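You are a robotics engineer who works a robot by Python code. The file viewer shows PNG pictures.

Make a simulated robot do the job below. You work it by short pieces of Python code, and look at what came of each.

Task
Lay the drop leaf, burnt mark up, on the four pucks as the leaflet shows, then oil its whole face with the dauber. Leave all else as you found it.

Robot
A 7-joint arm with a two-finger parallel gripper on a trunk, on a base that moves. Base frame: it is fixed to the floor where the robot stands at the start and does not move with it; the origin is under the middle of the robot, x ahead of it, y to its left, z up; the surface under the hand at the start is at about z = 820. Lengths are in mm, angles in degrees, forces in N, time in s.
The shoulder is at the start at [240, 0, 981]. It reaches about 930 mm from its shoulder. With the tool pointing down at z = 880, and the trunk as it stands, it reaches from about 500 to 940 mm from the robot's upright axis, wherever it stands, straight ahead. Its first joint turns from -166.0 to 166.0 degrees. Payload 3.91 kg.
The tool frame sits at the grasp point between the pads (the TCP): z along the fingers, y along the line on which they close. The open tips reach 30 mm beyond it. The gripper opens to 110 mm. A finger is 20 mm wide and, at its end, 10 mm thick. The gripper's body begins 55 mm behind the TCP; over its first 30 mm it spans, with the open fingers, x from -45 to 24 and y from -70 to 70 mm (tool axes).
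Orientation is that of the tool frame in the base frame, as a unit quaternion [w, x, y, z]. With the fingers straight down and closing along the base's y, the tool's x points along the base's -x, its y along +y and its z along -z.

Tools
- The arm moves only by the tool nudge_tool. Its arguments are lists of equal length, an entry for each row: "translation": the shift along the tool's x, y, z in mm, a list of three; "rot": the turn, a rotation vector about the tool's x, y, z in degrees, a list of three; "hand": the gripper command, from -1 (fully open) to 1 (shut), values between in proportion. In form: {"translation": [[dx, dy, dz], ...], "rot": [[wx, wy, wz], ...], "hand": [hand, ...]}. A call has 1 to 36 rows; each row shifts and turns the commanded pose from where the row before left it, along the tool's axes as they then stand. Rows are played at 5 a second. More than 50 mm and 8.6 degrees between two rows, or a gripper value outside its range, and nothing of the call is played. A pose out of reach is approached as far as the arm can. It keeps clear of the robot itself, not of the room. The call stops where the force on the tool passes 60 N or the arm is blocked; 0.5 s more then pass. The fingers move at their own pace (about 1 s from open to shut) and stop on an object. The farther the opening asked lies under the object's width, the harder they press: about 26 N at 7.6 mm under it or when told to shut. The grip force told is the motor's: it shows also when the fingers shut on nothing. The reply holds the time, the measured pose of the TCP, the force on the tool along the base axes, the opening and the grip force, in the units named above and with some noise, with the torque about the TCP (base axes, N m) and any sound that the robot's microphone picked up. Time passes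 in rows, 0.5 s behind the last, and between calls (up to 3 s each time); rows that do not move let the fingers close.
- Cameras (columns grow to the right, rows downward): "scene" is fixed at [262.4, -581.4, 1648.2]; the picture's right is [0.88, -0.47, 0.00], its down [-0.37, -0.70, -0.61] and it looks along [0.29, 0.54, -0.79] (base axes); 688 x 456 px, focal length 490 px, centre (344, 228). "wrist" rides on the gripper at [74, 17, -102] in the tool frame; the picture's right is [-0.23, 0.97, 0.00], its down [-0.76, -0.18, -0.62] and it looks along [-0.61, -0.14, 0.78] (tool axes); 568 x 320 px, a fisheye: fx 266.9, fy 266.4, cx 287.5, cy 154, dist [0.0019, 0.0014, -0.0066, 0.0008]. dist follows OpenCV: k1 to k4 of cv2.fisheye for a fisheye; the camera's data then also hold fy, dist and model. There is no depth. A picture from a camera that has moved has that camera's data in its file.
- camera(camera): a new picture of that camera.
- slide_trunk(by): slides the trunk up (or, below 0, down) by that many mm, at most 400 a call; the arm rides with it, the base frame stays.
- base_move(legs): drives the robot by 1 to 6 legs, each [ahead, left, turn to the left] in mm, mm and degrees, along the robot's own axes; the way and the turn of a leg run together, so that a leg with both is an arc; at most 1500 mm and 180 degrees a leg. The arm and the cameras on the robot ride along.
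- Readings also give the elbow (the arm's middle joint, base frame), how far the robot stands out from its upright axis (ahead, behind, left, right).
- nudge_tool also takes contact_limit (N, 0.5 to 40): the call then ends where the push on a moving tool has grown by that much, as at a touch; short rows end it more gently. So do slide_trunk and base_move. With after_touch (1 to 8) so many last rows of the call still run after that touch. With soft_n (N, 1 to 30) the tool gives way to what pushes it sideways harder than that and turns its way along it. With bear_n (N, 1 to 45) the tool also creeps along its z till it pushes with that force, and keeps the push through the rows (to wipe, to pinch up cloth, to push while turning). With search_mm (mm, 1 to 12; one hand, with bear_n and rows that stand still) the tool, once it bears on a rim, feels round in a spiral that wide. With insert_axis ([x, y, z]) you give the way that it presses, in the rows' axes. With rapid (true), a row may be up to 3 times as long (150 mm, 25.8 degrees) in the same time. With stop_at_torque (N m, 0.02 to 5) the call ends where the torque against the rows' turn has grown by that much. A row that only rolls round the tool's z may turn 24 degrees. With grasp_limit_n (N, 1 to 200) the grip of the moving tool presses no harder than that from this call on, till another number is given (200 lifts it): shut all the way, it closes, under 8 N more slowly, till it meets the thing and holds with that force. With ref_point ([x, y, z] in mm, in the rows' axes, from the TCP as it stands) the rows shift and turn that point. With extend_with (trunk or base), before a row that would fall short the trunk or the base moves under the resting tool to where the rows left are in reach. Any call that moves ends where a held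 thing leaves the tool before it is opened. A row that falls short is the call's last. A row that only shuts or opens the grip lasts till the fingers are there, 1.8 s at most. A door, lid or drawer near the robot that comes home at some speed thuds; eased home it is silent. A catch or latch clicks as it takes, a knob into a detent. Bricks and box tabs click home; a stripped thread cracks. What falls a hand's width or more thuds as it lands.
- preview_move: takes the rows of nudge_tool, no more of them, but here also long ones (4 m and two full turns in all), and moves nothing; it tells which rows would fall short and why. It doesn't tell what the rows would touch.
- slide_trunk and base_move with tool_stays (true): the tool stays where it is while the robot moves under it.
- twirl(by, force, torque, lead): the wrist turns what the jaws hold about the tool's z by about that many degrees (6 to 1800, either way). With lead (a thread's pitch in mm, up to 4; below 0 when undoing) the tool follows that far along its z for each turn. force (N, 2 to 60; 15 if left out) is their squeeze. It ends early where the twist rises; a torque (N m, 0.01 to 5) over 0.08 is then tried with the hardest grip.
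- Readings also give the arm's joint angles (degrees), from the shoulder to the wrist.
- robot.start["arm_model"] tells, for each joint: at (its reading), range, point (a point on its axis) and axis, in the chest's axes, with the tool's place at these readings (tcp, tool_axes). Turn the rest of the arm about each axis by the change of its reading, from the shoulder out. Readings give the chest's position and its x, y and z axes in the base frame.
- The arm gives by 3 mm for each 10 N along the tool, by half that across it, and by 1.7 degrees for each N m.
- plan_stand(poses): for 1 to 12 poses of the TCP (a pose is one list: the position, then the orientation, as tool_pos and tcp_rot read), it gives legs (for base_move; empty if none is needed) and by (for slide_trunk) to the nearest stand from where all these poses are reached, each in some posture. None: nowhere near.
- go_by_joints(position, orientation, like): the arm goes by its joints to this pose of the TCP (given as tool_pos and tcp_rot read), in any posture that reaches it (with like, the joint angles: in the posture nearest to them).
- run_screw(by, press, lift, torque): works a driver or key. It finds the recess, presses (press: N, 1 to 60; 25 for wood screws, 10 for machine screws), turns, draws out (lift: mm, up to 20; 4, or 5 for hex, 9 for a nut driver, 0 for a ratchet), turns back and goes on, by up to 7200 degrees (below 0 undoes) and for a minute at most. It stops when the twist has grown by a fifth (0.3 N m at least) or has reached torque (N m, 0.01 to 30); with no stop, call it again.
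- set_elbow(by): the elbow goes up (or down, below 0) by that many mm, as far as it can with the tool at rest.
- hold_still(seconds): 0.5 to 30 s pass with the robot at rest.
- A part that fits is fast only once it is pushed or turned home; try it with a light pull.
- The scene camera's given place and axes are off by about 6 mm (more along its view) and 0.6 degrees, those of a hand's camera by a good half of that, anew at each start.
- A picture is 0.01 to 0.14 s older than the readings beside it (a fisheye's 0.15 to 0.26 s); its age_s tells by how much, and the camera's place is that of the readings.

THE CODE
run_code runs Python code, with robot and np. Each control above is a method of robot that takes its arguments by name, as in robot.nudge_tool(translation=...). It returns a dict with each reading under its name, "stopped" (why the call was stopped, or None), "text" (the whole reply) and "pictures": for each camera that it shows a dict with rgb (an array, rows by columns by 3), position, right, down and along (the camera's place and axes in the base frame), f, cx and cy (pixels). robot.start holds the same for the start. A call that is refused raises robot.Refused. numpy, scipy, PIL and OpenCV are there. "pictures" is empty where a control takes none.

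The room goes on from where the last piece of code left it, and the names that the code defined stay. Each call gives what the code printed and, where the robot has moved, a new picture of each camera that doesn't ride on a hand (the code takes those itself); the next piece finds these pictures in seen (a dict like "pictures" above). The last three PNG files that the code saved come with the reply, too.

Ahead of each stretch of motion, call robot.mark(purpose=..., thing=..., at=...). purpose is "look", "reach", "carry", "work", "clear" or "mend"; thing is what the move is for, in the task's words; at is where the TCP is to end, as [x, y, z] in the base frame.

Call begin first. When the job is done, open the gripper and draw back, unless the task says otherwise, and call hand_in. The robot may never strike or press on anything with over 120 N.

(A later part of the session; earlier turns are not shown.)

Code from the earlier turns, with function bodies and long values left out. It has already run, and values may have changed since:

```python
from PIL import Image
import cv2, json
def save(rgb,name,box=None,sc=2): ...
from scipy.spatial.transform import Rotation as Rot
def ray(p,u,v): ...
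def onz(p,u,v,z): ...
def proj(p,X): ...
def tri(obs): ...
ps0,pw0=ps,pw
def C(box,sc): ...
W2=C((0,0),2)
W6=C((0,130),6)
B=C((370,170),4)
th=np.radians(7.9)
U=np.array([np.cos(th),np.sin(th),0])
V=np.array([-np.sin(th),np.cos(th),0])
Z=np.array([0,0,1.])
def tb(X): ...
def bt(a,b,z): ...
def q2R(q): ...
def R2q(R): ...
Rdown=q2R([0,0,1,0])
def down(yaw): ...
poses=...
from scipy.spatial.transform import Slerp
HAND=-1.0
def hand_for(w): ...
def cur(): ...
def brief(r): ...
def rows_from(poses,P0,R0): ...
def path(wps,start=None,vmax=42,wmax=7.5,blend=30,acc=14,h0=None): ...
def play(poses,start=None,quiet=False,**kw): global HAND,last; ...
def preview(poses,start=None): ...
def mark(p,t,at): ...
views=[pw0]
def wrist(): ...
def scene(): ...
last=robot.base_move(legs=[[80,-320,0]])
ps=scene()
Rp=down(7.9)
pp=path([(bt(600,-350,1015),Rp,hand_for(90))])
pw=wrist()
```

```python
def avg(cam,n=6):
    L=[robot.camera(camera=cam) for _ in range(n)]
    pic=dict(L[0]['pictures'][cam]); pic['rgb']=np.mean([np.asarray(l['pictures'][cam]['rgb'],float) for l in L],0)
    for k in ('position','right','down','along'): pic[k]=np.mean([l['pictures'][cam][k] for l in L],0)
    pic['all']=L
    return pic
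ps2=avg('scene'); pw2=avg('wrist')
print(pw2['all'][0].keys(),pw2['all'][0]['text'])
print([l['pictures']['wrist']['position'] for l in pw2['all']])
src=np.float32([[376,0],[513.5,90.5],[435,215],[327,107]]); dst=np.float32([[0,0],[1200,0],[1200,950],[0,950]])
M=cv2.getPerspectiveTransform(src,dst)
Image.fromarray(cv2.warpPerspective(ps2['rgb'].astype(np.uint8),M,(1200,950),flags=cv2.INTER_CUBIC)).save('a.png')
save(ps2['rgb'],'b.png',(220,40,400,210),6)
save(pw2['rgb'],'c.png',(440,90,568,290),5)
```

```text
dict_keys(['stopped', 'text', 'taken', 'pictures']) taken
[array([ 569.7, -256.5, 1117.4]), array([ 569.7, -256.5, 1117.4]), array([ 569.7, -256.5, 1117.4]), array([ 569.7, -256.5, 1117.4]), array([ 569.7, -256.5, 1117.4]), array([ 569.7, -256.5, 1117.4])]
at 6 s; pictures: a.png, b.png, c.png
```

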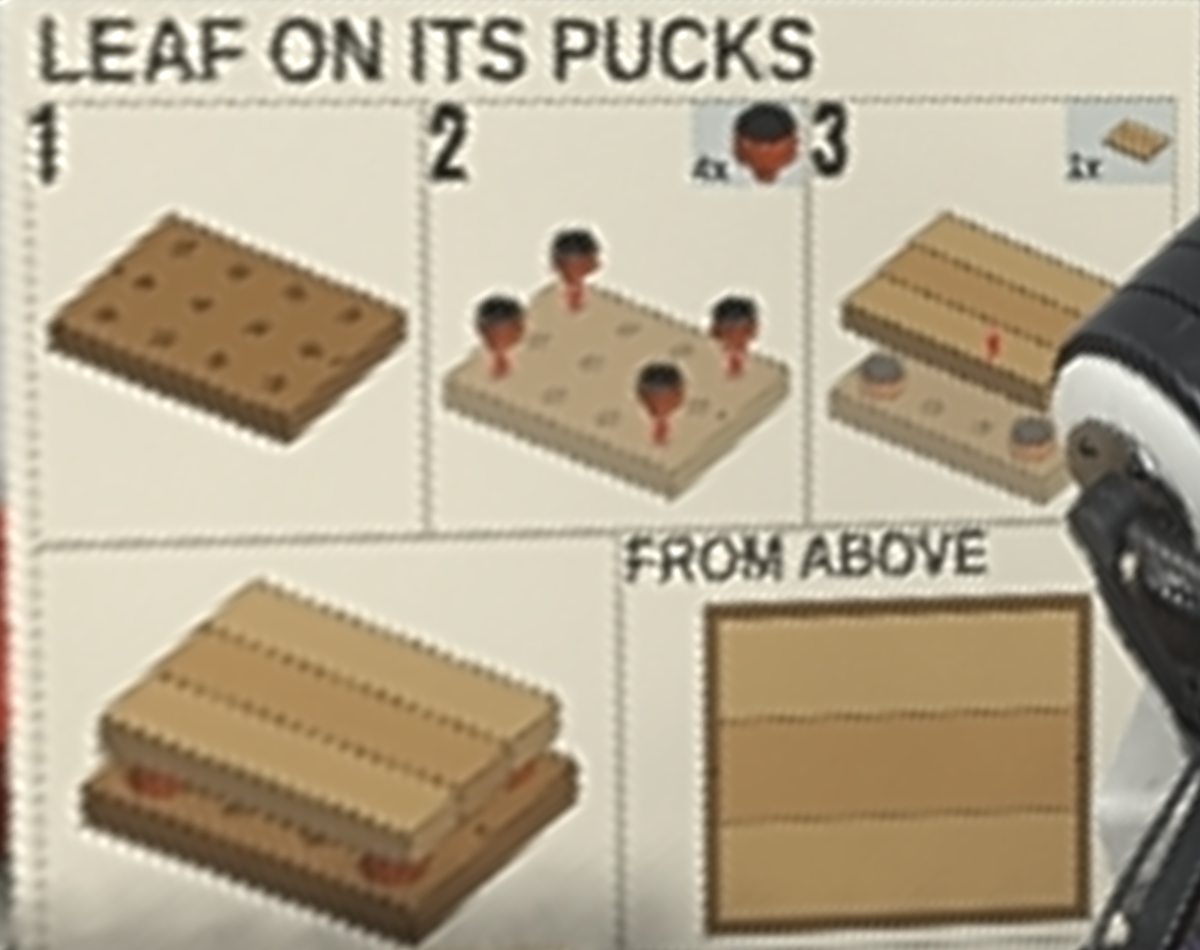

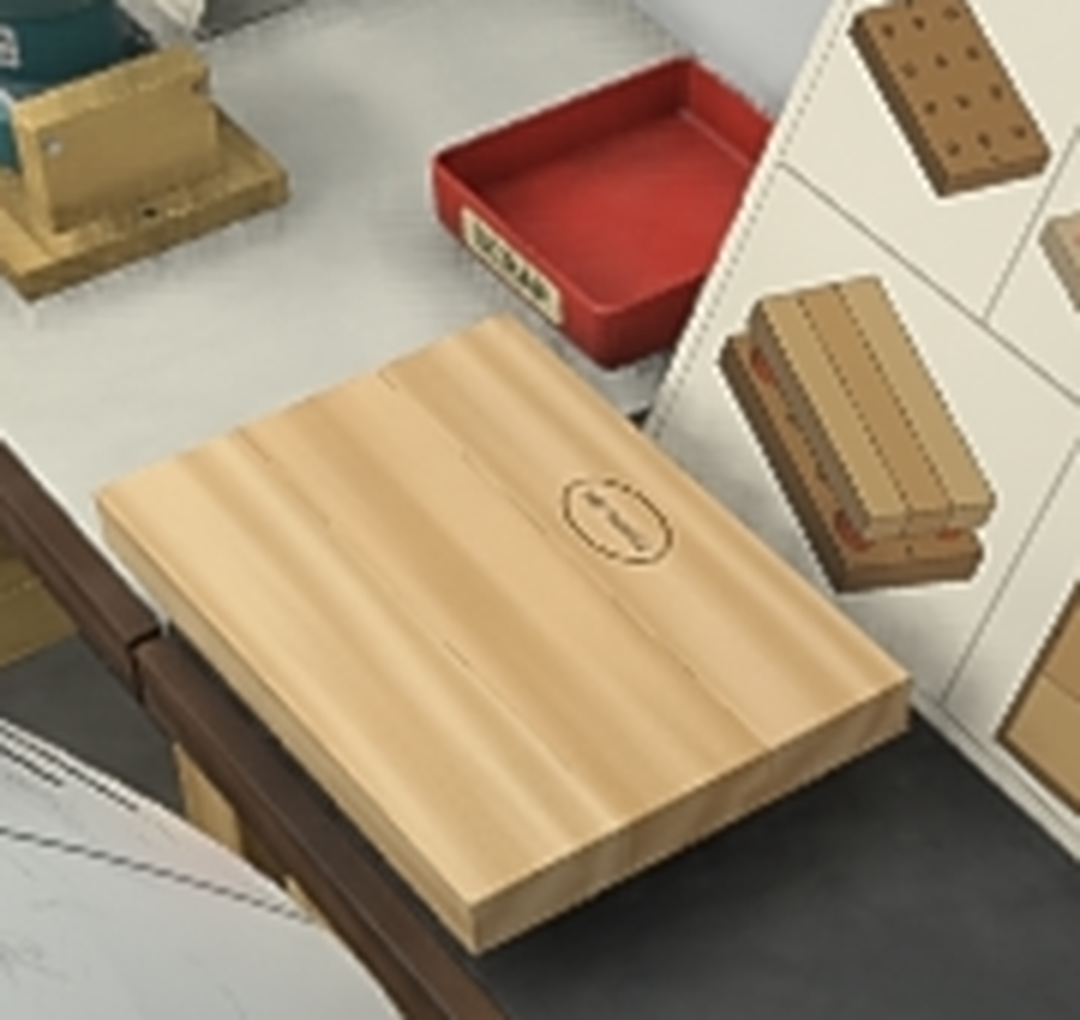

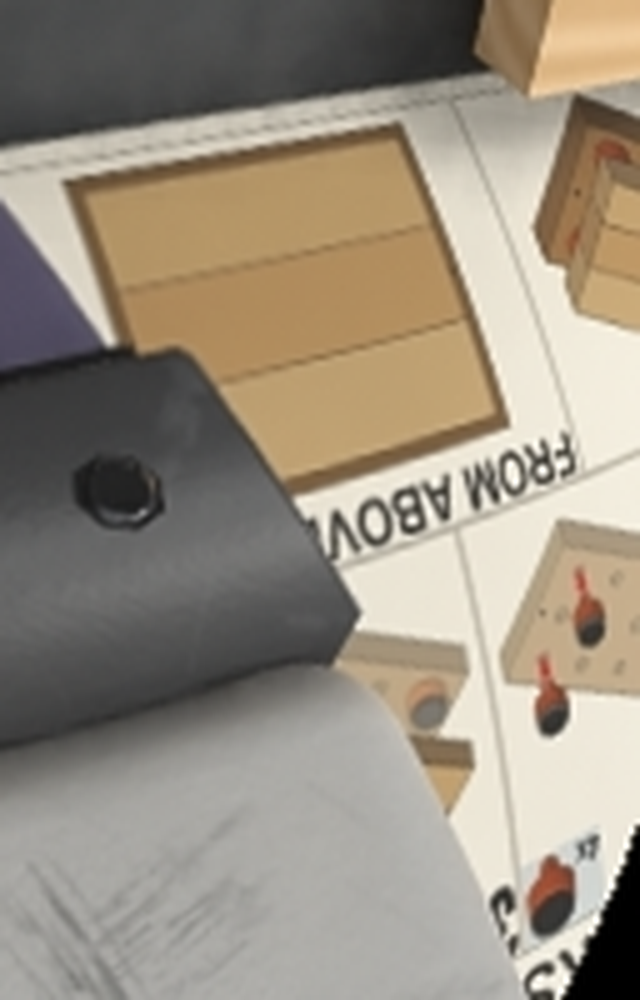

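```python
from scipy import ndimage as ndi
from scipy.optimize import least_squares
def blob(pic,u,v,r):
    g=np.asarray(pic['rgb'],float)[...,0]
    sc=4; x0=max(int(u-r),0); y0=max(int(v-r),0); sub=g[y0:int(v+r)+1,x0:int(u+r)+1]
    big=cv2.resize(sub,None,fx=sc,fy=sc,interpolation=cv2.INTER_CUBIC)
    bg=np.percentile(big,75); fg=np.percentile(big,2); m=big<(bg*0.55+0.45*fg)
    lab,n=ndi.label(m); best=None
    for i in range(1,n+1):
        yy,xx=np.nonzero(lab==i)
        if len(xx)<30: continue
        edge=xx.min()==0 or yy.min()==0 or xx.max()==big.shape[1]-1 or yy.max()==big.shape[0]-1
        c=np.array([x0+(xx.mean()+.5)/sc-.5,y0+(yy.mean()+.5)/sc-.5]); d=np.hypot(*(c-[u,v]))
        if not edge and (best is None or d<best[0]): best=(d,c)
    return None if best is None else best[1]
pw1=views[1]
cams={'s':ps0,'w0':pw0,'w1':pw1,'w2':pw2}
vis={'s':[(i,j) for i in range(3) for j in range(4)],
 'w0':[(i,j) for i in range(3) for j in range(4) if (i,j)!=(2,0)],
 'w1':[(0,0),(0,1),(0,2),(0,3),(1,2),(1,3)],
 'w2':[(i,j) for i in range(3) for j in range(4) if (i,j) not in[(2,3),(0,0)]]}
rad={'s':11,'w0':7,'w1':10,'w2':19}
hobs=[]
for k,p in cams.items():
    for i,j in vis[k]:
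        uv=proj(p,bt(564+70*i,-304-70*j,847)); c=blob(p,uv[0],uv[1],rad[k])
        if c is not None:
            c2=blob(p,c[0],c[1],rad[k]*0.8); c=c if c2 is None else c2
            hobs.append((k,i,j,c))
        print(k,i,j,uv,None if c is None else c-uv)
save(pw2['rgb'],'a.png',(170,100,240,170),12)
save(pw2['rgb'],'b.png',(355,65,425,135),12)
save(ps0['rgb'],'c.png',(195,55,245,110),16)
```

```text
s 0 0 [412.9 287.4] [-0.5  1. ]
s 0 1 [438.2 314.4] [-0.6  1.1]
s 0 2 [465.6 343.7] [-0.8  1. ]
s 0 3 [495.2 375.3] [-0.9  1.1]
s 1 0 [440.3 269. ] [-0.5  1.4]
s 1 1 [466.  294.6] [-0.6  1.3]
s 1 2 [493.6 322.2] [-0.7  1.3]
s 1 3 [523.6 352.1] [-0.8  1.3]
s 2 0 [466.4 251.6] [-0.5  1.6]
s 2 1 [492.3 275.9] [-0.5  1.5]
s 2 2 [520.2 302. ] [-0.7  1.5]
s 2 3 [550.3 330.2] [-0.8  1.5]
w0 0 0 [ 62.2 196. ] [0.8 2.1]
w0 0 1 [ 51.3 201.1] [0.6 1.7]
w0 0 2 [ 42.2 205.4] [0.3 1.3]
w0 0 3 [ 34.5 209.1] [0.1 1. ]
w0 1 0 [ 82.4 216.2] [0.5 2. ]
w0 1 1 [ 70.2 219.8] [0.3 1.6]
w0 1 2 [ 59.9 222.8] [0.1 1.3]
w0 1 3 [ 51.1 225.4] [-0.3  0.8]
w0 2 1 [ 88.9 236.6] [-0.   1.5]
w0 2 2 [ 77.5 238.6] [-0.2  1.2]
w0 2 3 [ 67.6 240.2] [-0.4  0.9]
w1 0 0 [139.1 138.1] [0.7 3.6]
w1 0 1 [111.5 151.8] [0.4 2.6]
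w1 0 2 [ 89.7 163.3] [0.1 1.8]
w1 0 3 [ 72.3 172.8] [-0.2  1.3]
w1 1 2 [113.8 190.3] [-0.4  1.8]
w1 1 3 [ 95.  197.3] [-0.6  1.3]
w2 0 1 [253.9  18.6] [0.3 4.5]
w2 0 2 [190.6  38.4] [-0.2  3.4]
w2 0 3 [138.8  59. ] [-0.7  2.3]
w2 1 0 [335.4  66.9] [-0.5  5.7]
w2 1 1 [271.7  79.9] [-0.8  4.6]
w2 1 2 [212.7  94.7] [-1.   3.6]
w2 1 3 [162.8 109.3] [-1.3  2.6]
w2 2 0 [343.5 120.9] [-1.6  5.1]
w2 2 1 [286.7 131.8] [-1.7  4.3]
w2 2 2 [233.  142.7] [-1.9  3.4]
at 6 s; pictures: a.png, b.png, c.png
```

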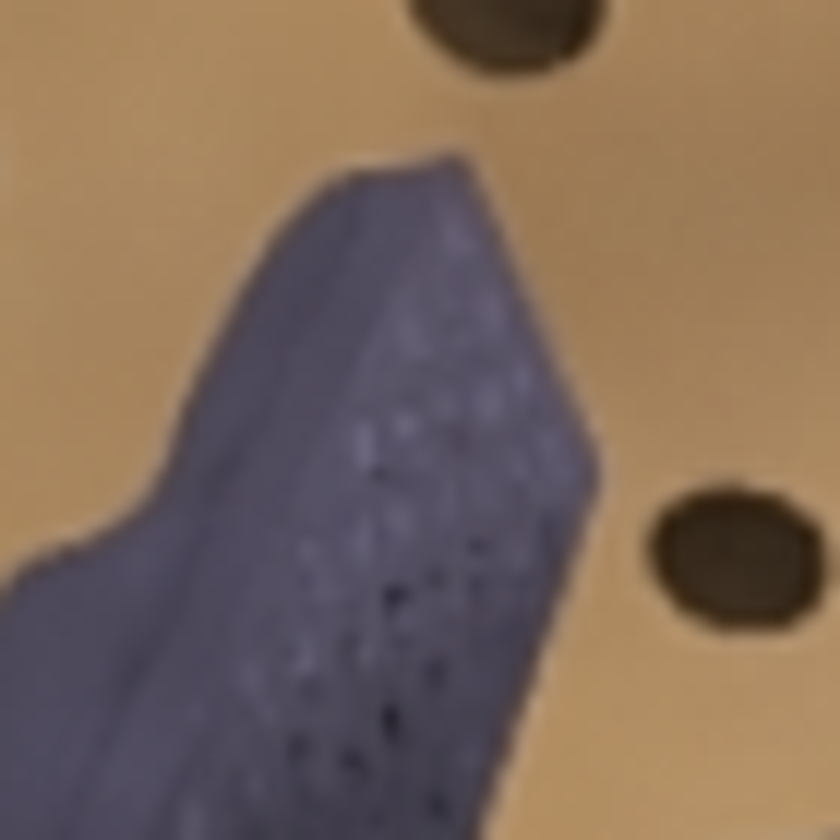

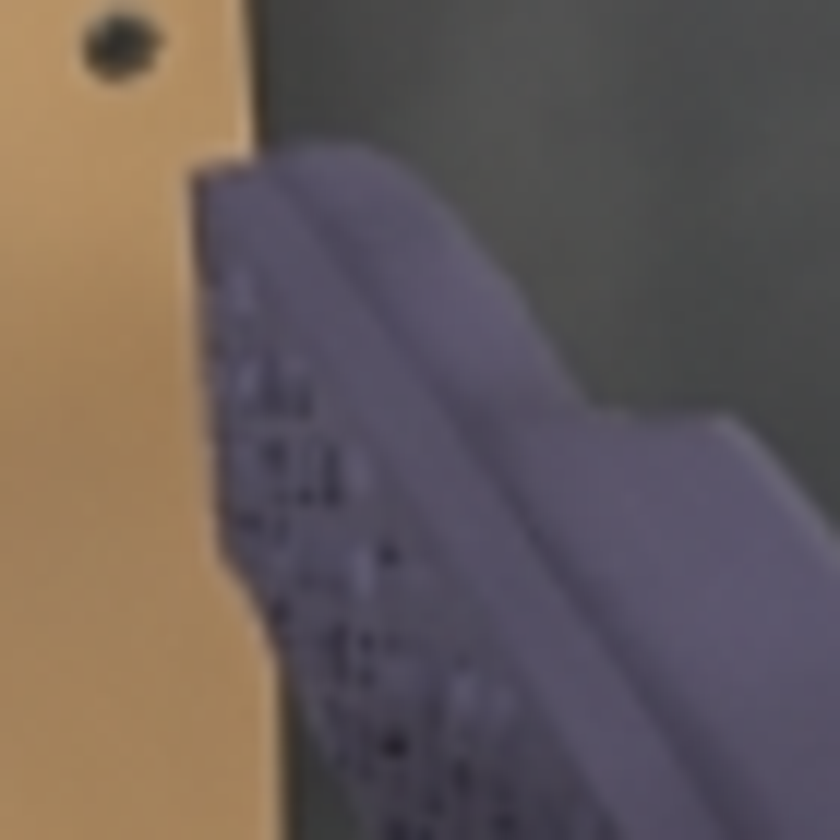

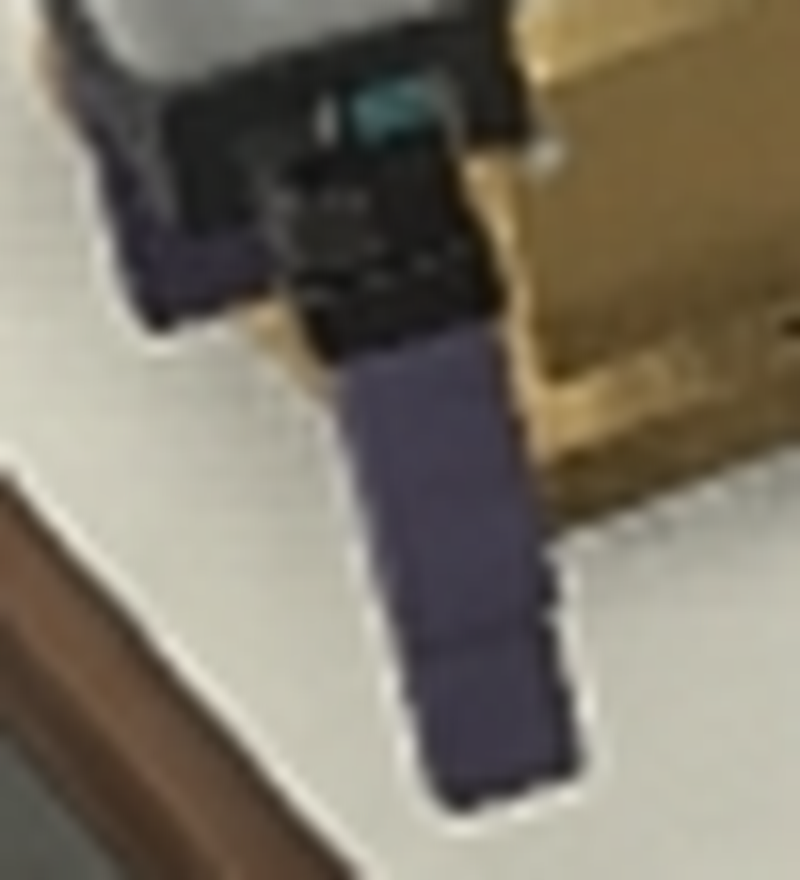

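```python
def Rc(p): 
    return Rot.from_matrix(np.array([p['right'],p['down'],p['along']]).T)
pw0['tcp']=np.array(robot.start['tool_pos']); pw0['q']=robot.start['tcp_rot']
np.set_printoptions(precision=2,suppress=True)
for p in views:
    Rt=q2R(p['q']); print(Rt.inv().apply(p['position']-p['tcp']),(Rt.inv()*Rc(p)).as_rotvec(degrees=True))
tc=np.mean([q2R(p['q']).inv().apply(p['position']-p['tcp']) for p in views]+[[74,17,-102]],0)
Rtc=Rot.concatenate([q2R(p['q']).inv()*Rc(p) for p in views]).mean()
def tool_of(p):
    Rt=Rc(p)*Rtc.inv(); return np.array(p['position'])-Rt.apply(tc),Rt
def fix(p,x):
    R=Rc(p); q=dict(p); q['position']=np.array(p['position'])+R.apply(x[:3]); M=(R*Rot.from_rotvec(x[3:6],degrees=True)).as_matrix()
    q['right'],q['down'],q['along']=M.T; q['cx']=p['cx']+x[6]; q['cy']=p['cy']+x[6]; return q
S6=C((220,40),6); F1=C((170,100),12); F2=C((355,65),12)
pts={'lNL':[('s',S6(94,495)),('w0',W2(653,137))],
 'lNR':[('s',S6(471,908)),('w0',W6(765,106)),('w1',W2(709,39))],
 'lFR':[('s',S6(910,677)),('w1',W2(775,337)),('w2',C((440,90),5)(530,96))],
 'lFL':[('s',S6(506,313)),('w1',W2(1084,229))],
 'c1':[('s',B(48,453)),('w0',W6(362,314))],
 'c2':[('s',B(380,240)),('w2',W2(757,292))],
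 'c3':[('s',B(860,676)),('w0',W6(430,721))],
 'c4':[('s',B(508,974)),('w0',W6(134,437)),('w1',W2(103,330)),('w2',W2(197,91))],
 'lf':[('s',B(261,182)),('w1',W2(529,379))]}
names=list(pts)
fing=[((10,-45.4,30),F1(464,152)),((-10,-45.4,30),F1(603,475)),((10,45.4,30),F2(190,170)),((-10,45.4,30),F2(217,552))]
sf=[(pw0,(0,-63,30),C((195,55),16)(515,795)),(pw1,(0,-63,30),C((200,0),4)(523,755))]
def res(x):
    cw,cs=x[:7],x[7:14]; a0,b0,z0,yaw,pit=x[14:19]; X=x[19:].reshape(-1,3)
    cc={k:fix(p,cs if k=='s' else cw) for k,p in cams.items()}
    r=[]; c,s_=np.cos(np.radians(yaw)),np.sin(np.radians(yaw))
    for k,i,j,uv in hobs:
        da,db=(i-1)*pit,(1.5-j)*pit
        r+=list((proj(cc[k],bt(a0+c*da-s_*db,b0+s_*da+c*db,z0))-uv)/0.25)
    for n,Xn in zip(names,X):
        for k,uv in pts[n]: r+=list((proj(cc[k],Xn)-uv)/0.7)
    P,R=tool_of(pw2)
    for f,uv in fing: r+=list((proj(cc['w2'],P+R.apply(f))-uv)/1.0)
    for p,f,uv in sf:
        P,R=tool_of(p); r+=list((proj(cc['s'],P+R.apply(f))-uv)/1.0)
    r+=list(cw[:3]/3)+list(cw[3:6]/0.4)+[cw[6]/0.4]+list(cs[:3]/[6,6,10])+list(cs[3:6]/0.6)+[cs[6]/0.4]
    return np.array(r)
x0=np.concatenate([np.zeros(14),[634,-409,847,0,70]]+[tri([(cams[k],*uv) for k,uv in pts[n]])[0] for n in names])
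sol=least_squares(res,x0,loss='soft_l1'); x=sol.x
sd=np.sqrt(np.diag(np.linalg.inv(sol.jac.T@sol.jac)))
print(x[:7],x[7:14],x[14:19],sd[:19],np.sqrt(np.mean(sol.fun**2)))
for n,Xn in zip(names,x[19:].reshape(-1,3)): print(n,tb(Xn))
print(sol.fun[-26:])
CW,CS=x[:7],x[7:14]
```

```text
[  74.3   17.  -101.1] [-27.39 -34.54  98.67]
[  71.4   15.8 -102.2] [-27.4  -34.47  98.83]
[  74.02   18.4  -100.6 ] [-27.33 -34.59  98.75]
[-1.3   1.41  4.24 -0.05  0.09 -0.13  0.27] [ 6.11  2.7  -2.48  0.52  0.2   0.4  -0.12] [ 640.9  -413.01  847.1    -0.8    70.01] [0.46 0.48 1.05 0.16 0.12 0.07 0.42 3.35 3.53 1.78 0.2  0.2  0.11 0.42
 0.69 0.45 1.14 0.07 0.13] 0.556718091506187
lNL [523.57 290.63 871.87]
lNR [522.49  10.92 872.01]
lFR [722.29  10.12 873.74]
lFL [737.26 315.46 854.73]
c1 [ 534.15 -262.02  846.11]
c2 [ 753.43 -264.22  846.23]
c3 [ 750.53 -564.19  845.19]
c4 [ 529.4  -561.88  845.81]
lf [ 747.35 -185.79  820.72]
[-0.04 -0.35  0.7   0.47 -0.91  0.07 -0.8   0.13 -0.21 -0.1  -0.05 -1.42
 -0.43  0.47  1.41 -0.12  0.22 -0.32  0.67  1.02  0.45 -0.25  0.87  0.34
  0.67 -0.29]
at 6 s; pictures: none, as the robot has not moved
```

```python
np.set_printoptions(precision=1,suppress=True)
sc0=fix(ps0,CS)
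pk=[onz(sc0,*B(*q),870) for q in [(682,254),(796,349),(922,453),(1061,566)]]
print([tb(p) for p in pk])
print('rack',[tb(onz(sc0,*B(*q),820)) for q in [(570,294),(1036,700)]],[tb(onz(sc0,*B(*q),z)) for z in (840,847) for q in [(585,263),(1062,672),(1137,606)]])
print('back edge',[tb(onz(sc0,*B(*q),820)) for q in [(700,182),(1270,632)]])
mark('reach','first puck',pk[0]+[0,0,10])
pp=path([(pk[0]+[0,0,70],Rp,hand_for(62))]); preview(pp)
play(pp)
pw=wrist(); save(pw['rgb'],'a.png')
```

```text
[array([ 851.5, -370.8,  870. ]), array([ 850. , -441.4,  870. ]), array([ 848.9, -513.3,  870. ]), array([ 848.6, -586. ,  870. ])]
rack [array([ 826.4, -337.4,  820. ]), array([ 821.9, -617.1,  820. ])] [array([ 832.3, -335.3,  840. ]), array([ 827.6, -616.1,  840. ]), array([ 883.9, -617.3,  840. ]), array([ 826.7, -337.7,  847. ]), array([ 822. , -616.1,  847. ]), array([ 877.8, -617.3,  847. ])]
back edge [array([ 941.8, -328. ,  820. ]), array([ 938.6, -661.4,  820. ])]
every row is in reach
t 7.9 pos [ 892.6 -249.8  938.9] tb [ 849.8 -370.1  938.9] F [-0.6, 0.6, 0.2] T [-0.03, 0.04, -0.01] open 61.7 ff 0.1 stop None
   q [34.8, 103.4, -81.3, 79.8, -78.3, 101.0, -140.9] elbow [624.0, -485.7, 1071.9] rot [0.0, -0.07, 0.998, -0.003]
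   # joints allow a turn about the tool's z of: [320.0, -30.0]
at 8 s; pictures: scene, a.png
```

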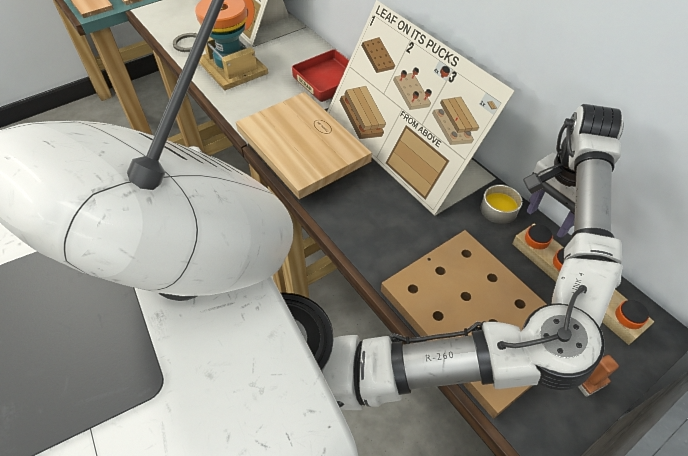

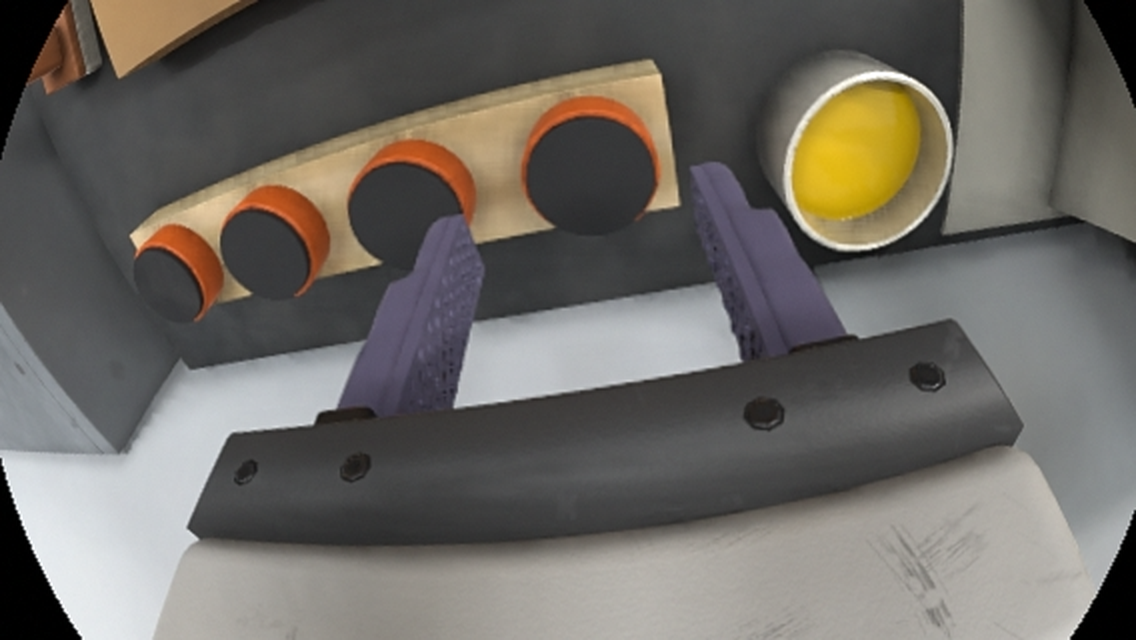

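```python
pw3=avg('wrist'); w3=fix(pw3,CW)
print('tool',tb(tool_of(pw3)[0]))
print('rack c',[ (tb(a),b) for a,b in [tri([(sc0,*B(585,263)),(w3,*W2(661,72))]),tri([(sc0,*B(1062,672)),(w3,*W2(129,236))]),tri([(sc0,*B(860,676)),(w3,*W2(119,79))])]])
def circ(c,r,n=90): return [np.array(c)+r*np.array([np.cos(t),np.sin(t),0]) for t in np.linspace(0,2*np.pi,n)]
def overlay(pic,curves,name,box=None,sc=3):
    h,w_=pic['rgb'].shape[:2]; box=box or (0,0,w_,h)
    im=np.array(Image.fromarray(np.asarray(pic['rgb']).astype(np.uint8)).crop(box).resize(((box[2]-box[0])*sc,(box[3]-box[1])*sc),Image.LANCZOS))
    for cv_ in curves:
        P=np.array([(proj(pic,X)-box[:2]+.5)*sc-.5 for X in cv_])
        cv2.polylines(im,[np.round(P*16).astype(np.int32)],False,(0,255,255),1,cv2.LINE_AA,4)
    Image.fromarray(im).save(name)
def fitc(P):
    P=np.array(P); f=least_squares(lambda x:np.hypot(P[:,0]-x[0],P[:,1]-x[1])-x[2],[*P[:,:2].mean(0),20],loss='soft_l1',f_scale=0.3); return np.array([f.x[0],f.x[1],P[0,2]]),f.x[2],np.std(f.fun)
def edgecirc(pic,c,r,angs,chan,span=5):
    img=chan(np.asarray(pic['rgb'],float)); out=[]
    for t in np.radians(angs):
        rr=np.arange(r-span,r+span,0.1); X=[np.array(c)+q*np.array([np.cos(t),np.sin(t),0]) for q in rr]
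        uv=np.array([proj(pic,x_) for x_ in X]); g=ndi.map_coordinates(img,[uv[:,1],uv[:,0]],order=1)
        d=ndi.gaussian_filter1d(g,4,order=1); out.append(X[int(np.argmax(d))])
    return fitc(out)
cv_=[]
for k in range(4):
    c=bt(851-k,-371-71*k,847)
    cb,rb,e=edgecirc(w3,c,24,np.arange(110,240,5) if k<1 else np.arange(90,200,5),lambda a:a[...,1])
    print(k,'bottom',tb(cb),rb,e); cv_.append(circ(cb,rb))
    for z in (866,870):
        ct,rt,e=edgecirc(w3,[c[0],c[1],z],22,np.arange(100,290,5),lambda a:a[...,0]); print('   top',tb(ct),rt,e)
    cv_.append(circ(ct,rt))
overlay(w3,cv_,'a.png',(50,10,350,180),5)
```

```text
tool [ 849.1 -370.2  939.1]
rack c [(array([ 829.3, -336.1,  843.5]), [array([-0.2, -0.1]), array([-0.5,  0.4])]), (array([ 825.5, -616.4,  844. ]), [array([ 0.5, -0.2]), array([ 0.1, -0.8])]), (array([ 750.9, -564.5,  844.6]), [array([ 0.3, -0.1]), array([ 0.2, -0.5])])]
0 bottom [ 856.1 -368.9  847. ] 24.889184279939435 0.94721718118098
   top [ 855.4 -368.3  866. ] 22.53154920699777 0.12442263510608605
   top [ 853.8 -368.   870. ] 22.08298501489579 0.1266590263789914
1 bottom [ 855.7 -440.2  847. ] 25.32615313923946 0.13652804402090904
   top [ 855.6 -439.7  866. ] 23.61593105539325 0.13664737567790372
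   top [ 853.9 -437.8  870. ] 23.115937199659626 0.20702921480754768
2 bottom [ 854.4 -511.2  847. ] 24.95636095001738 0.19825652275186198
   top [ 855.6 -511.   866. ] 24.64179873764309 0.2685657447445801
   top [ 853.1 -508.1  870. ] 23.50009569905194 1.7845989051226374
3 bottom [ 853.9 -583.   847. ] 25.5853608101984 0.126162806724497
   top [ 856. -582.  866.] 25.793607454861775 0.4061965354476713
   top [ 851.9 -579.   870. ] 23.419956725027173 2.70614073586192
at 8 s; pictures: a.png
```

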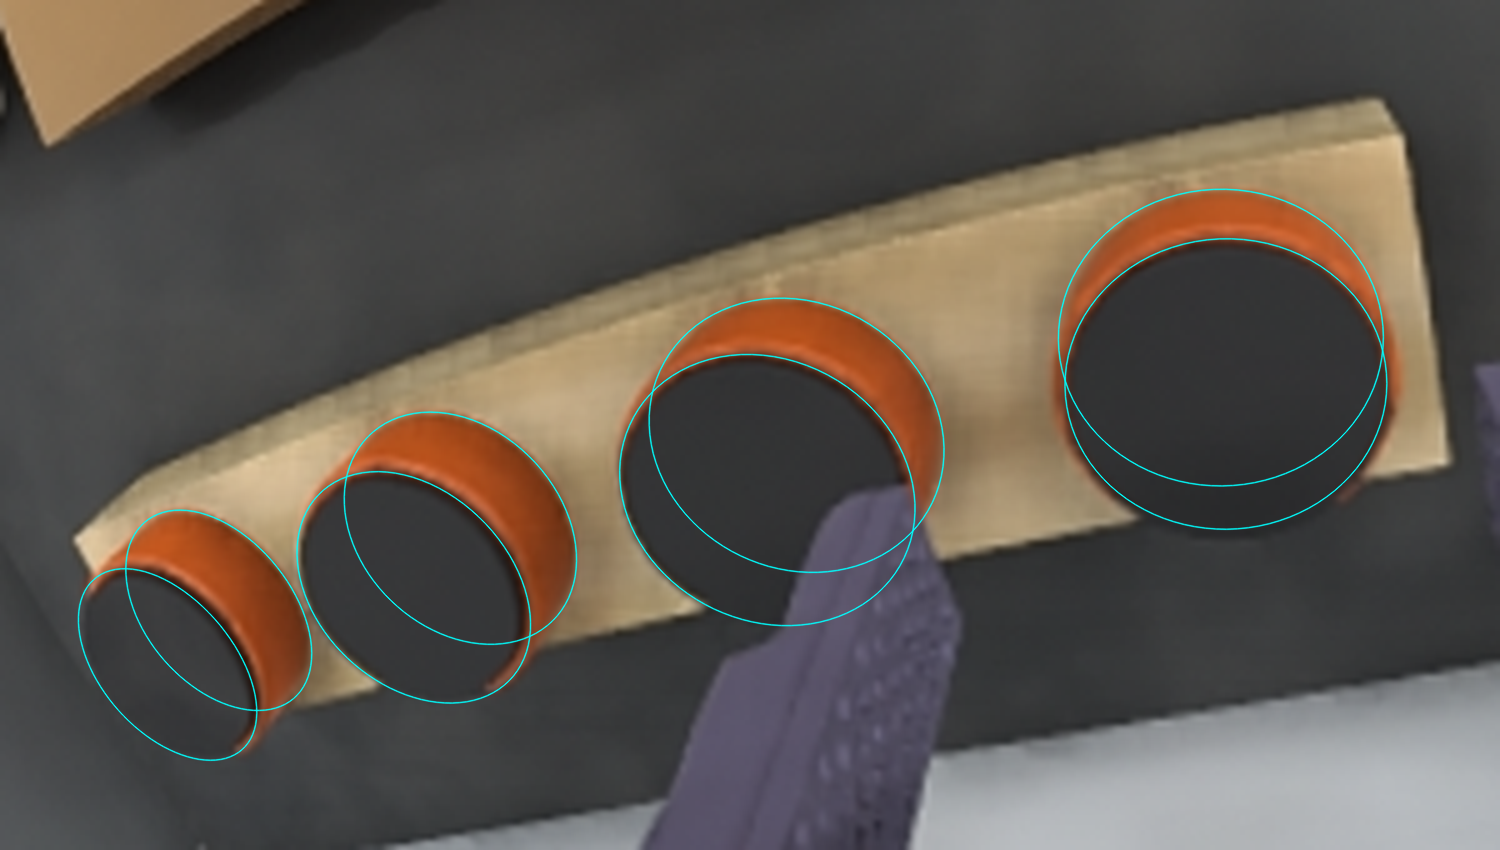

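```python
def cur(): return tool_of(robot.camera(camera='wrist')['pictures']['wrist'])
PK=[bt(856.7,-369,878.5),bt(856.2,-441,878.5),bt(855.3,-513,878.5),bt(854.6,-585,878.5)]
a0,b0,z0,yaw0,pit=x[14:19]
def hole(i,j,z=z0):
    c,s_=np.cos(np.radians(yaw0)),np.sin(np.radians(yaw0)); da,db=(i-1)*70,(1.5-j)*70
    return bt(a0+c*da-s_*db,b0+s_*da+c*db,z)
mark('reach','first puck',PK[0])
play(path([(PK[0]+[0,0,30],Rp,HAND),(PK[0],Rp,HAND)],vmax=18,acc=6,blend=10))
pw=wrist(); print(tb(cur()[0]))
w=fix(pw,CW)
cb,rb,e=edgecirc(w,[*PK[0][:2],845],25,np.arange(125,236,4),lambda a:a[...,1]); print(tb(cb),rb,e)
ct,rt,e=edgecirc(w,[*PK[0][:2],863],23,np.arange(115,246,4),lambda a:a[...,0]); print(tb(ct),rt,e)
overlay(w,[circ(cb,rb),circ(ct,rt)],'a.png',(130,0,450,230),4)
```

```text
t 9.5 pos [ 899.6 -248.8  878.8] tb [ 856.9 -370.1  878.8] F [0.6, 0.3, 0.0] T [0.02, -0.05, 0.0] open 61.7 ff 0.1 stop None
   q [35.1, 98.9, -84.8, 82.0, -82.1, 96.0, -140.2] elbow [634.6, -490.0, 1040.0] rot [0.002, -0.068, 0.998, 0.0]
   # joints allow a turn about the tool's z of: [320.0, -30.0]
[ 855.7 -368.7  879.1]
[ 843.8 -366.4  845. ] 16.232799597266418 2.4732560707785103
[ 852.1 -368.3  863. ] 22.57888843158082 0.06441965203574151
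at 9 s; pictures: scene, a.png
```

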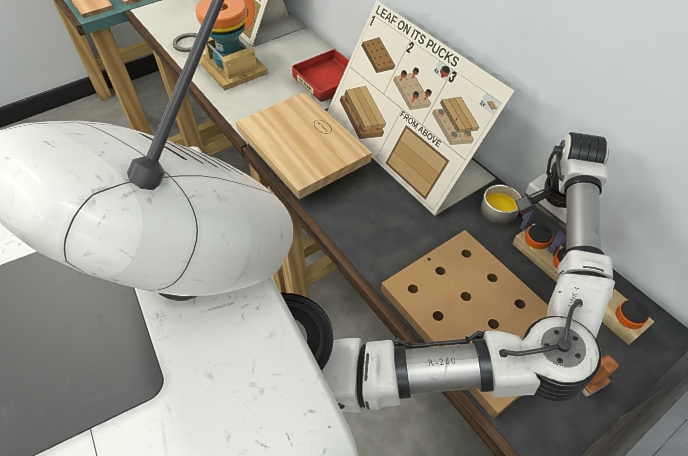

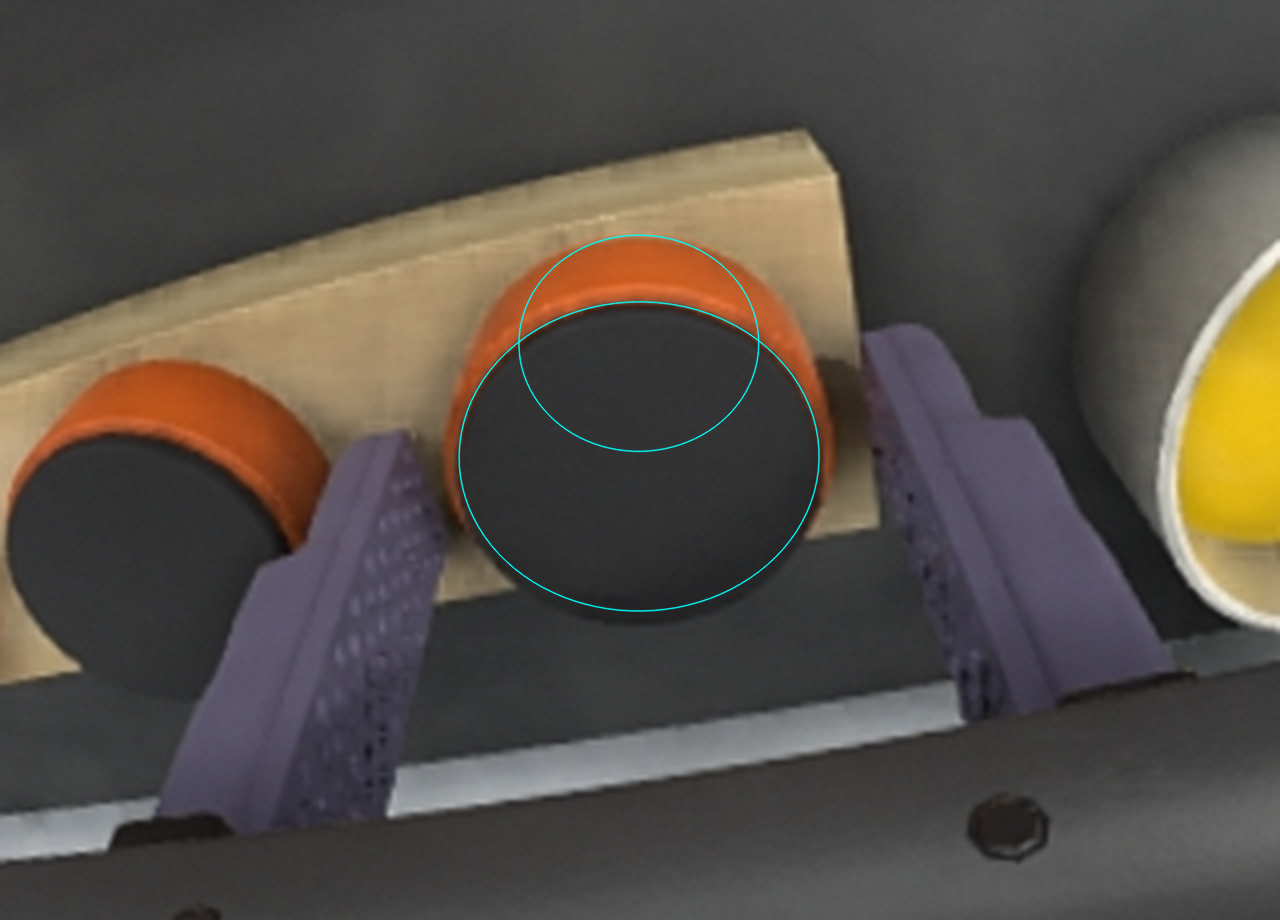

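```python
pw4=pw; w4=w
G3=C((50,10),5); G4=C((130,0),4)
for o in ([(w3,*G3(1403,135)),(w4,*G4(837,173))],[(w3,*G3(1450,463)),(w4,*G4(882,524))],[(w3,*G3(1382,97)),(w4,*G4(806,128))]):
    X,e=tri(o); print(tb(X),e)
for z in (855,858,861,864):
    print(z,[ (tb(c),round(r,2)) for c,r,e in [edgecirc(ww,[*PK[0][:2],z],23,np.arange(115,246,4),lambda a:a[...,0],span=6) for ww in (w3,w4)]])
ratio=lambda a:a[...,1]/(a[...,0]+5)
for z in (841,843,845,847):
    print(z,[ (tb(c),round(r,2),round(e,2)) for c,r,e in [edgecirc(ww,[*bt(854,-369,0)[:2],z],25,np.arange(115,246,4),ratio,span=6) for ww in (w3,w4)]])
P,R=tool_of(pw4)
pads=[[P+R.apply([sx,sy*61.7/2,zz]) for sx,zz in [(10,-20),(10,30),(-10,30),(-10,-20)]] for sy in (-1,1)]
overlay(w4,pads,'a.png',(130,0,450,230),4)
```

```text
[ 846.7 -328.   774.6] [array([ 0.8, -1. ]), array([-1.1,  1.3])]
[ 900.8 -333.4  816. ] [array([ 0.6, -0.2]), array([-0.7,  0.3])]
[ 853.6 -324.9  706.5] [array([ 0.6, -0.9]), array([-0.7,  1.1])]
855 [(array([ 860.1, -369.1,  855. ]), np.float64(23.79)), (array([ 856.7, -369.3,  855. ]), np.float64(24.11))]
858 [(array([ 858.8, -368.9,  858. ]), np.float64(23.44)), (array([ 854.9, -368.9,  858. ]), np.float64(23.53))]
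861 [(array([ 857.7, -368.6,  861. ]), np.float64(23.16)), (array([ 853.3, -368.6,  861. ]), np.float64(22.99))]
864 [(array([ 856.2, -368.4,  864. ]), np.float64(22.67)), (array([ 851.5, -368.2,  864. ]), np.float64(22.38))]
841 [(array([ 858. , -368.6,  841. ]), np.float64(25.02), np.float64(0.06)), (array([ 854.1, -368.7,  841. ]), np.float64(25.18), np.float64(0.06))]
843 [(array([ 857.3, -368.5,  843. ]), np.float64(24.83), np.float64(0.07)), (array([ 853.1, -368.5,  843. ]), np.float64(24.83), np.float64(0.06))]
845 [(array([ 856.5, -368.4,  845. ]), np.float64(24.52), np.float64(0.06)), (array([ 852.1, -368.3,  845. ]), np.float64(24.53), np.float64(0.07))]
847 [(array([ 855.7, -368.2,  847. ]), np.float64(24.28), np.float64(0.06)), (array([ 851.2, -368.1,  847. ]), np.float64(24.16), np.float64(0.06))]
at 9 s; pictures: a.png
```

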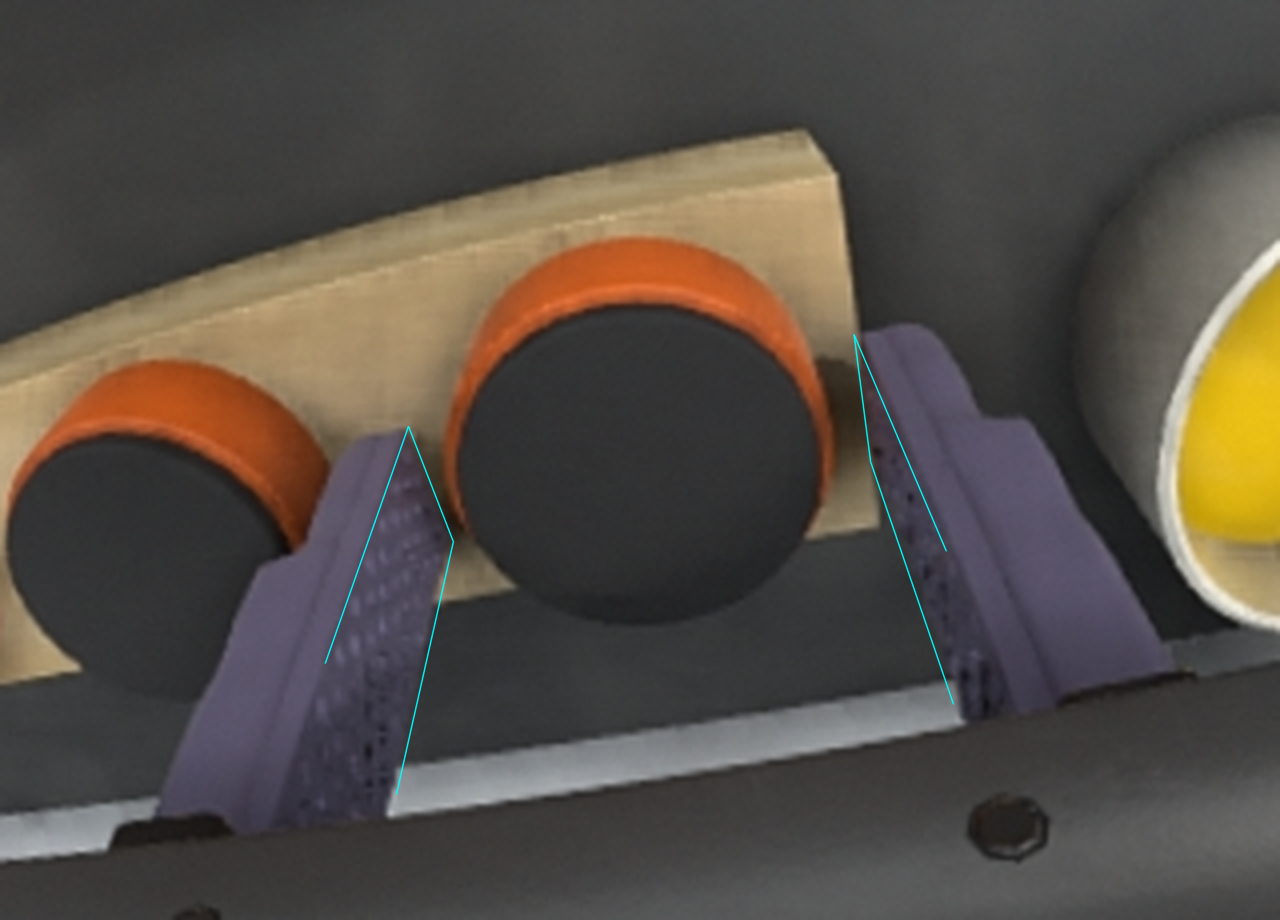

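```python
def pb(pic,c,z=845):
    c_,r,e=edgecirc(fix(pic,CW),[c[0],c[1],z],25,np.arange(115,246,4),ratio,span=6); return c_,round(float(r),2),round(float(e),2)
for pic in [views[3]]+[l['pictures']['wrist'] for l in pw3['all']]+[pw4]+[robot.camera(camera='wrist')['pictures']['wrist'] for _ in range(4)]:
    c,r,e=pb(pic,bt(854,-369,0)); P,R=tool_of(pic)
    print(pic['age_s'],tb(c),r,e,tb(P),np.round((R*Rp.inv()).as_rotvec(degrees=True),2).tolist())
for pic in (pw0,pw1,pw2):
    P,R=tool_of(pic); print(tb(P),np.round((R*Rp.inv()).as_rotvec(degrees=True),2).tolist())
```

```text
0.208 [ 856.6 -368.4  845. ] 24.61 0.08 [ 849.1 -370.2  939.1] [-0.26, 0.06, 0.08]
0.208 [ 856.5 -368.4  845. ] 24.52 0.06 [ 849.1 -370.2  939.1] [-0.26, 0.06, 0.08]
0.208 [ 856.5 -368.4  845. ] 24.54 0.07 [ 849.1 -370.2  939.1] [-0.26, 0.06, 0.08]
0.208 [ 856.5 -368.3  845. ] 24.51 0.06 [ 849.1 -370.2  939.1] [-0.26, 0.06, 0.08]
0.208 [ 856.4 -368.4  845. ] 24.5 0.07 [ 849.1 -370.2  939.1] [-0.26, 0.06, 0.08]
0.208 [ 856.5 -368.4  845. ] 24.52 0.07 [ 849.1 -370.2  939.1] [-0.26, 0.06, 0.08]
0.208 [ 856.6 -368.4  845. ] 24.63 0.06 [ 849.1 -370.2  939.1] [-0.26, 0.06, 0.08]
0.227 [ 852.1 -368.3  845. ] 24.53 0.07 [ 855.7 -368.7  879.1] [0.09, -0.29, -0.03]
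0.227 [ 852.1 -368.3  845. ] 24.5 0.07 [ 855.7 -368.7  879.1] [0.09, -0.29, -0.03]
0.227 [ 852.2 -368.3  845. ] 24.56 0.08 [ 855.7 -368.7  879.1] [0.09, -0.29, -0.03]
0.227 [ 852.2 -368.3  845. ] 24.55 0.08 [ 855.7 -368.7  879.1] [0.09, -0.29, -0.03]
0.227 [ 852.2 -368.2  845. ] 24.54 0.07 [ 855.7 -368.7  879.1] [0.09, -0.29, -0.03]
[ 489.   263.2 1031.7] [-0.02, -0.02, -7.83]
[ 527.1  -58.3 1032.1] [0.07, 0.02, -7.95]
[ 602.3 -349.3 1015.7] [0.17, 0.12, -0.13]
at 9 s; pictures: none, as the robot has not moved
```

```python
P,R=cur()
g=P-2.5*U
r=play([(g,Rp,HAND),(g,Rp,1.0),(g,Rp,1.0)])
pw=wrist(); save(pw['rgb'],'b.png'); c,rr,e=pb(pw,bt(854,-369,0)); P,R=cur(); print(tb(c),rr,tb(P),'in tool',R.inv().apply(c-P))
pw5=pw
if 44<r['opening']<53:
    H=hole(0,0); tgt=H+[0,0,34+32]
    mark('carry','first puck',H+[0,0,34])
    pp=path([(P+[0,0,62],Rp,1),(tgt+[0,0,25],Rp,1),(tgt,Rp,1)],blend=25,acc=9)
    play(pp+[pp[-1]])
    pw=wrist(); save(pw['rgb'],'a.png')
```

```text
t 10.7 pos [ 897.2 -247.5  879.5] tb [ 854.7 -368.5  879.5] F [-0.4, -0.4, -0.5] T [0.0, 0.0, -0.03] open 48.3 ff 26.3 stop None
   q [35.0, 98.9, -84.9, 81.7, -81.7, 96.5, -140.2] elbow [632.1, -489.8, 1039.7] rot [-0.002, -0.069, 0.998, -0.001]
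   # mean force: [0.17, -0.06, 0.12]
   # joints allow a turn about the tool's z of: [320.0, -30.0]
[ 854.  -368.7  845. ] 25.13 [ 855.1 -368.6  878.9] in tool [ 0.9 -0.1 33.9]
t 13.7 pos [ 609.3 -228.   913. ] tb [ 572.2 -309.6  913. ] F [1.1, -0.1, -1.0] T [-0.01, 0.01, -0.01] open 48.3 ff 25.6 stop None
   q [56.0, 104.5, -69.0, 137.0, -64.9, 93.0, -103.6] elbow [542.6, -580.7, 1082.2] rot [0.0, -0.068, 0.998, 0.0]
   # joints allow a turn about the tool's z of: [280.0, -70.0]
at 14 s; pictures: scene, b.png, a.png
```

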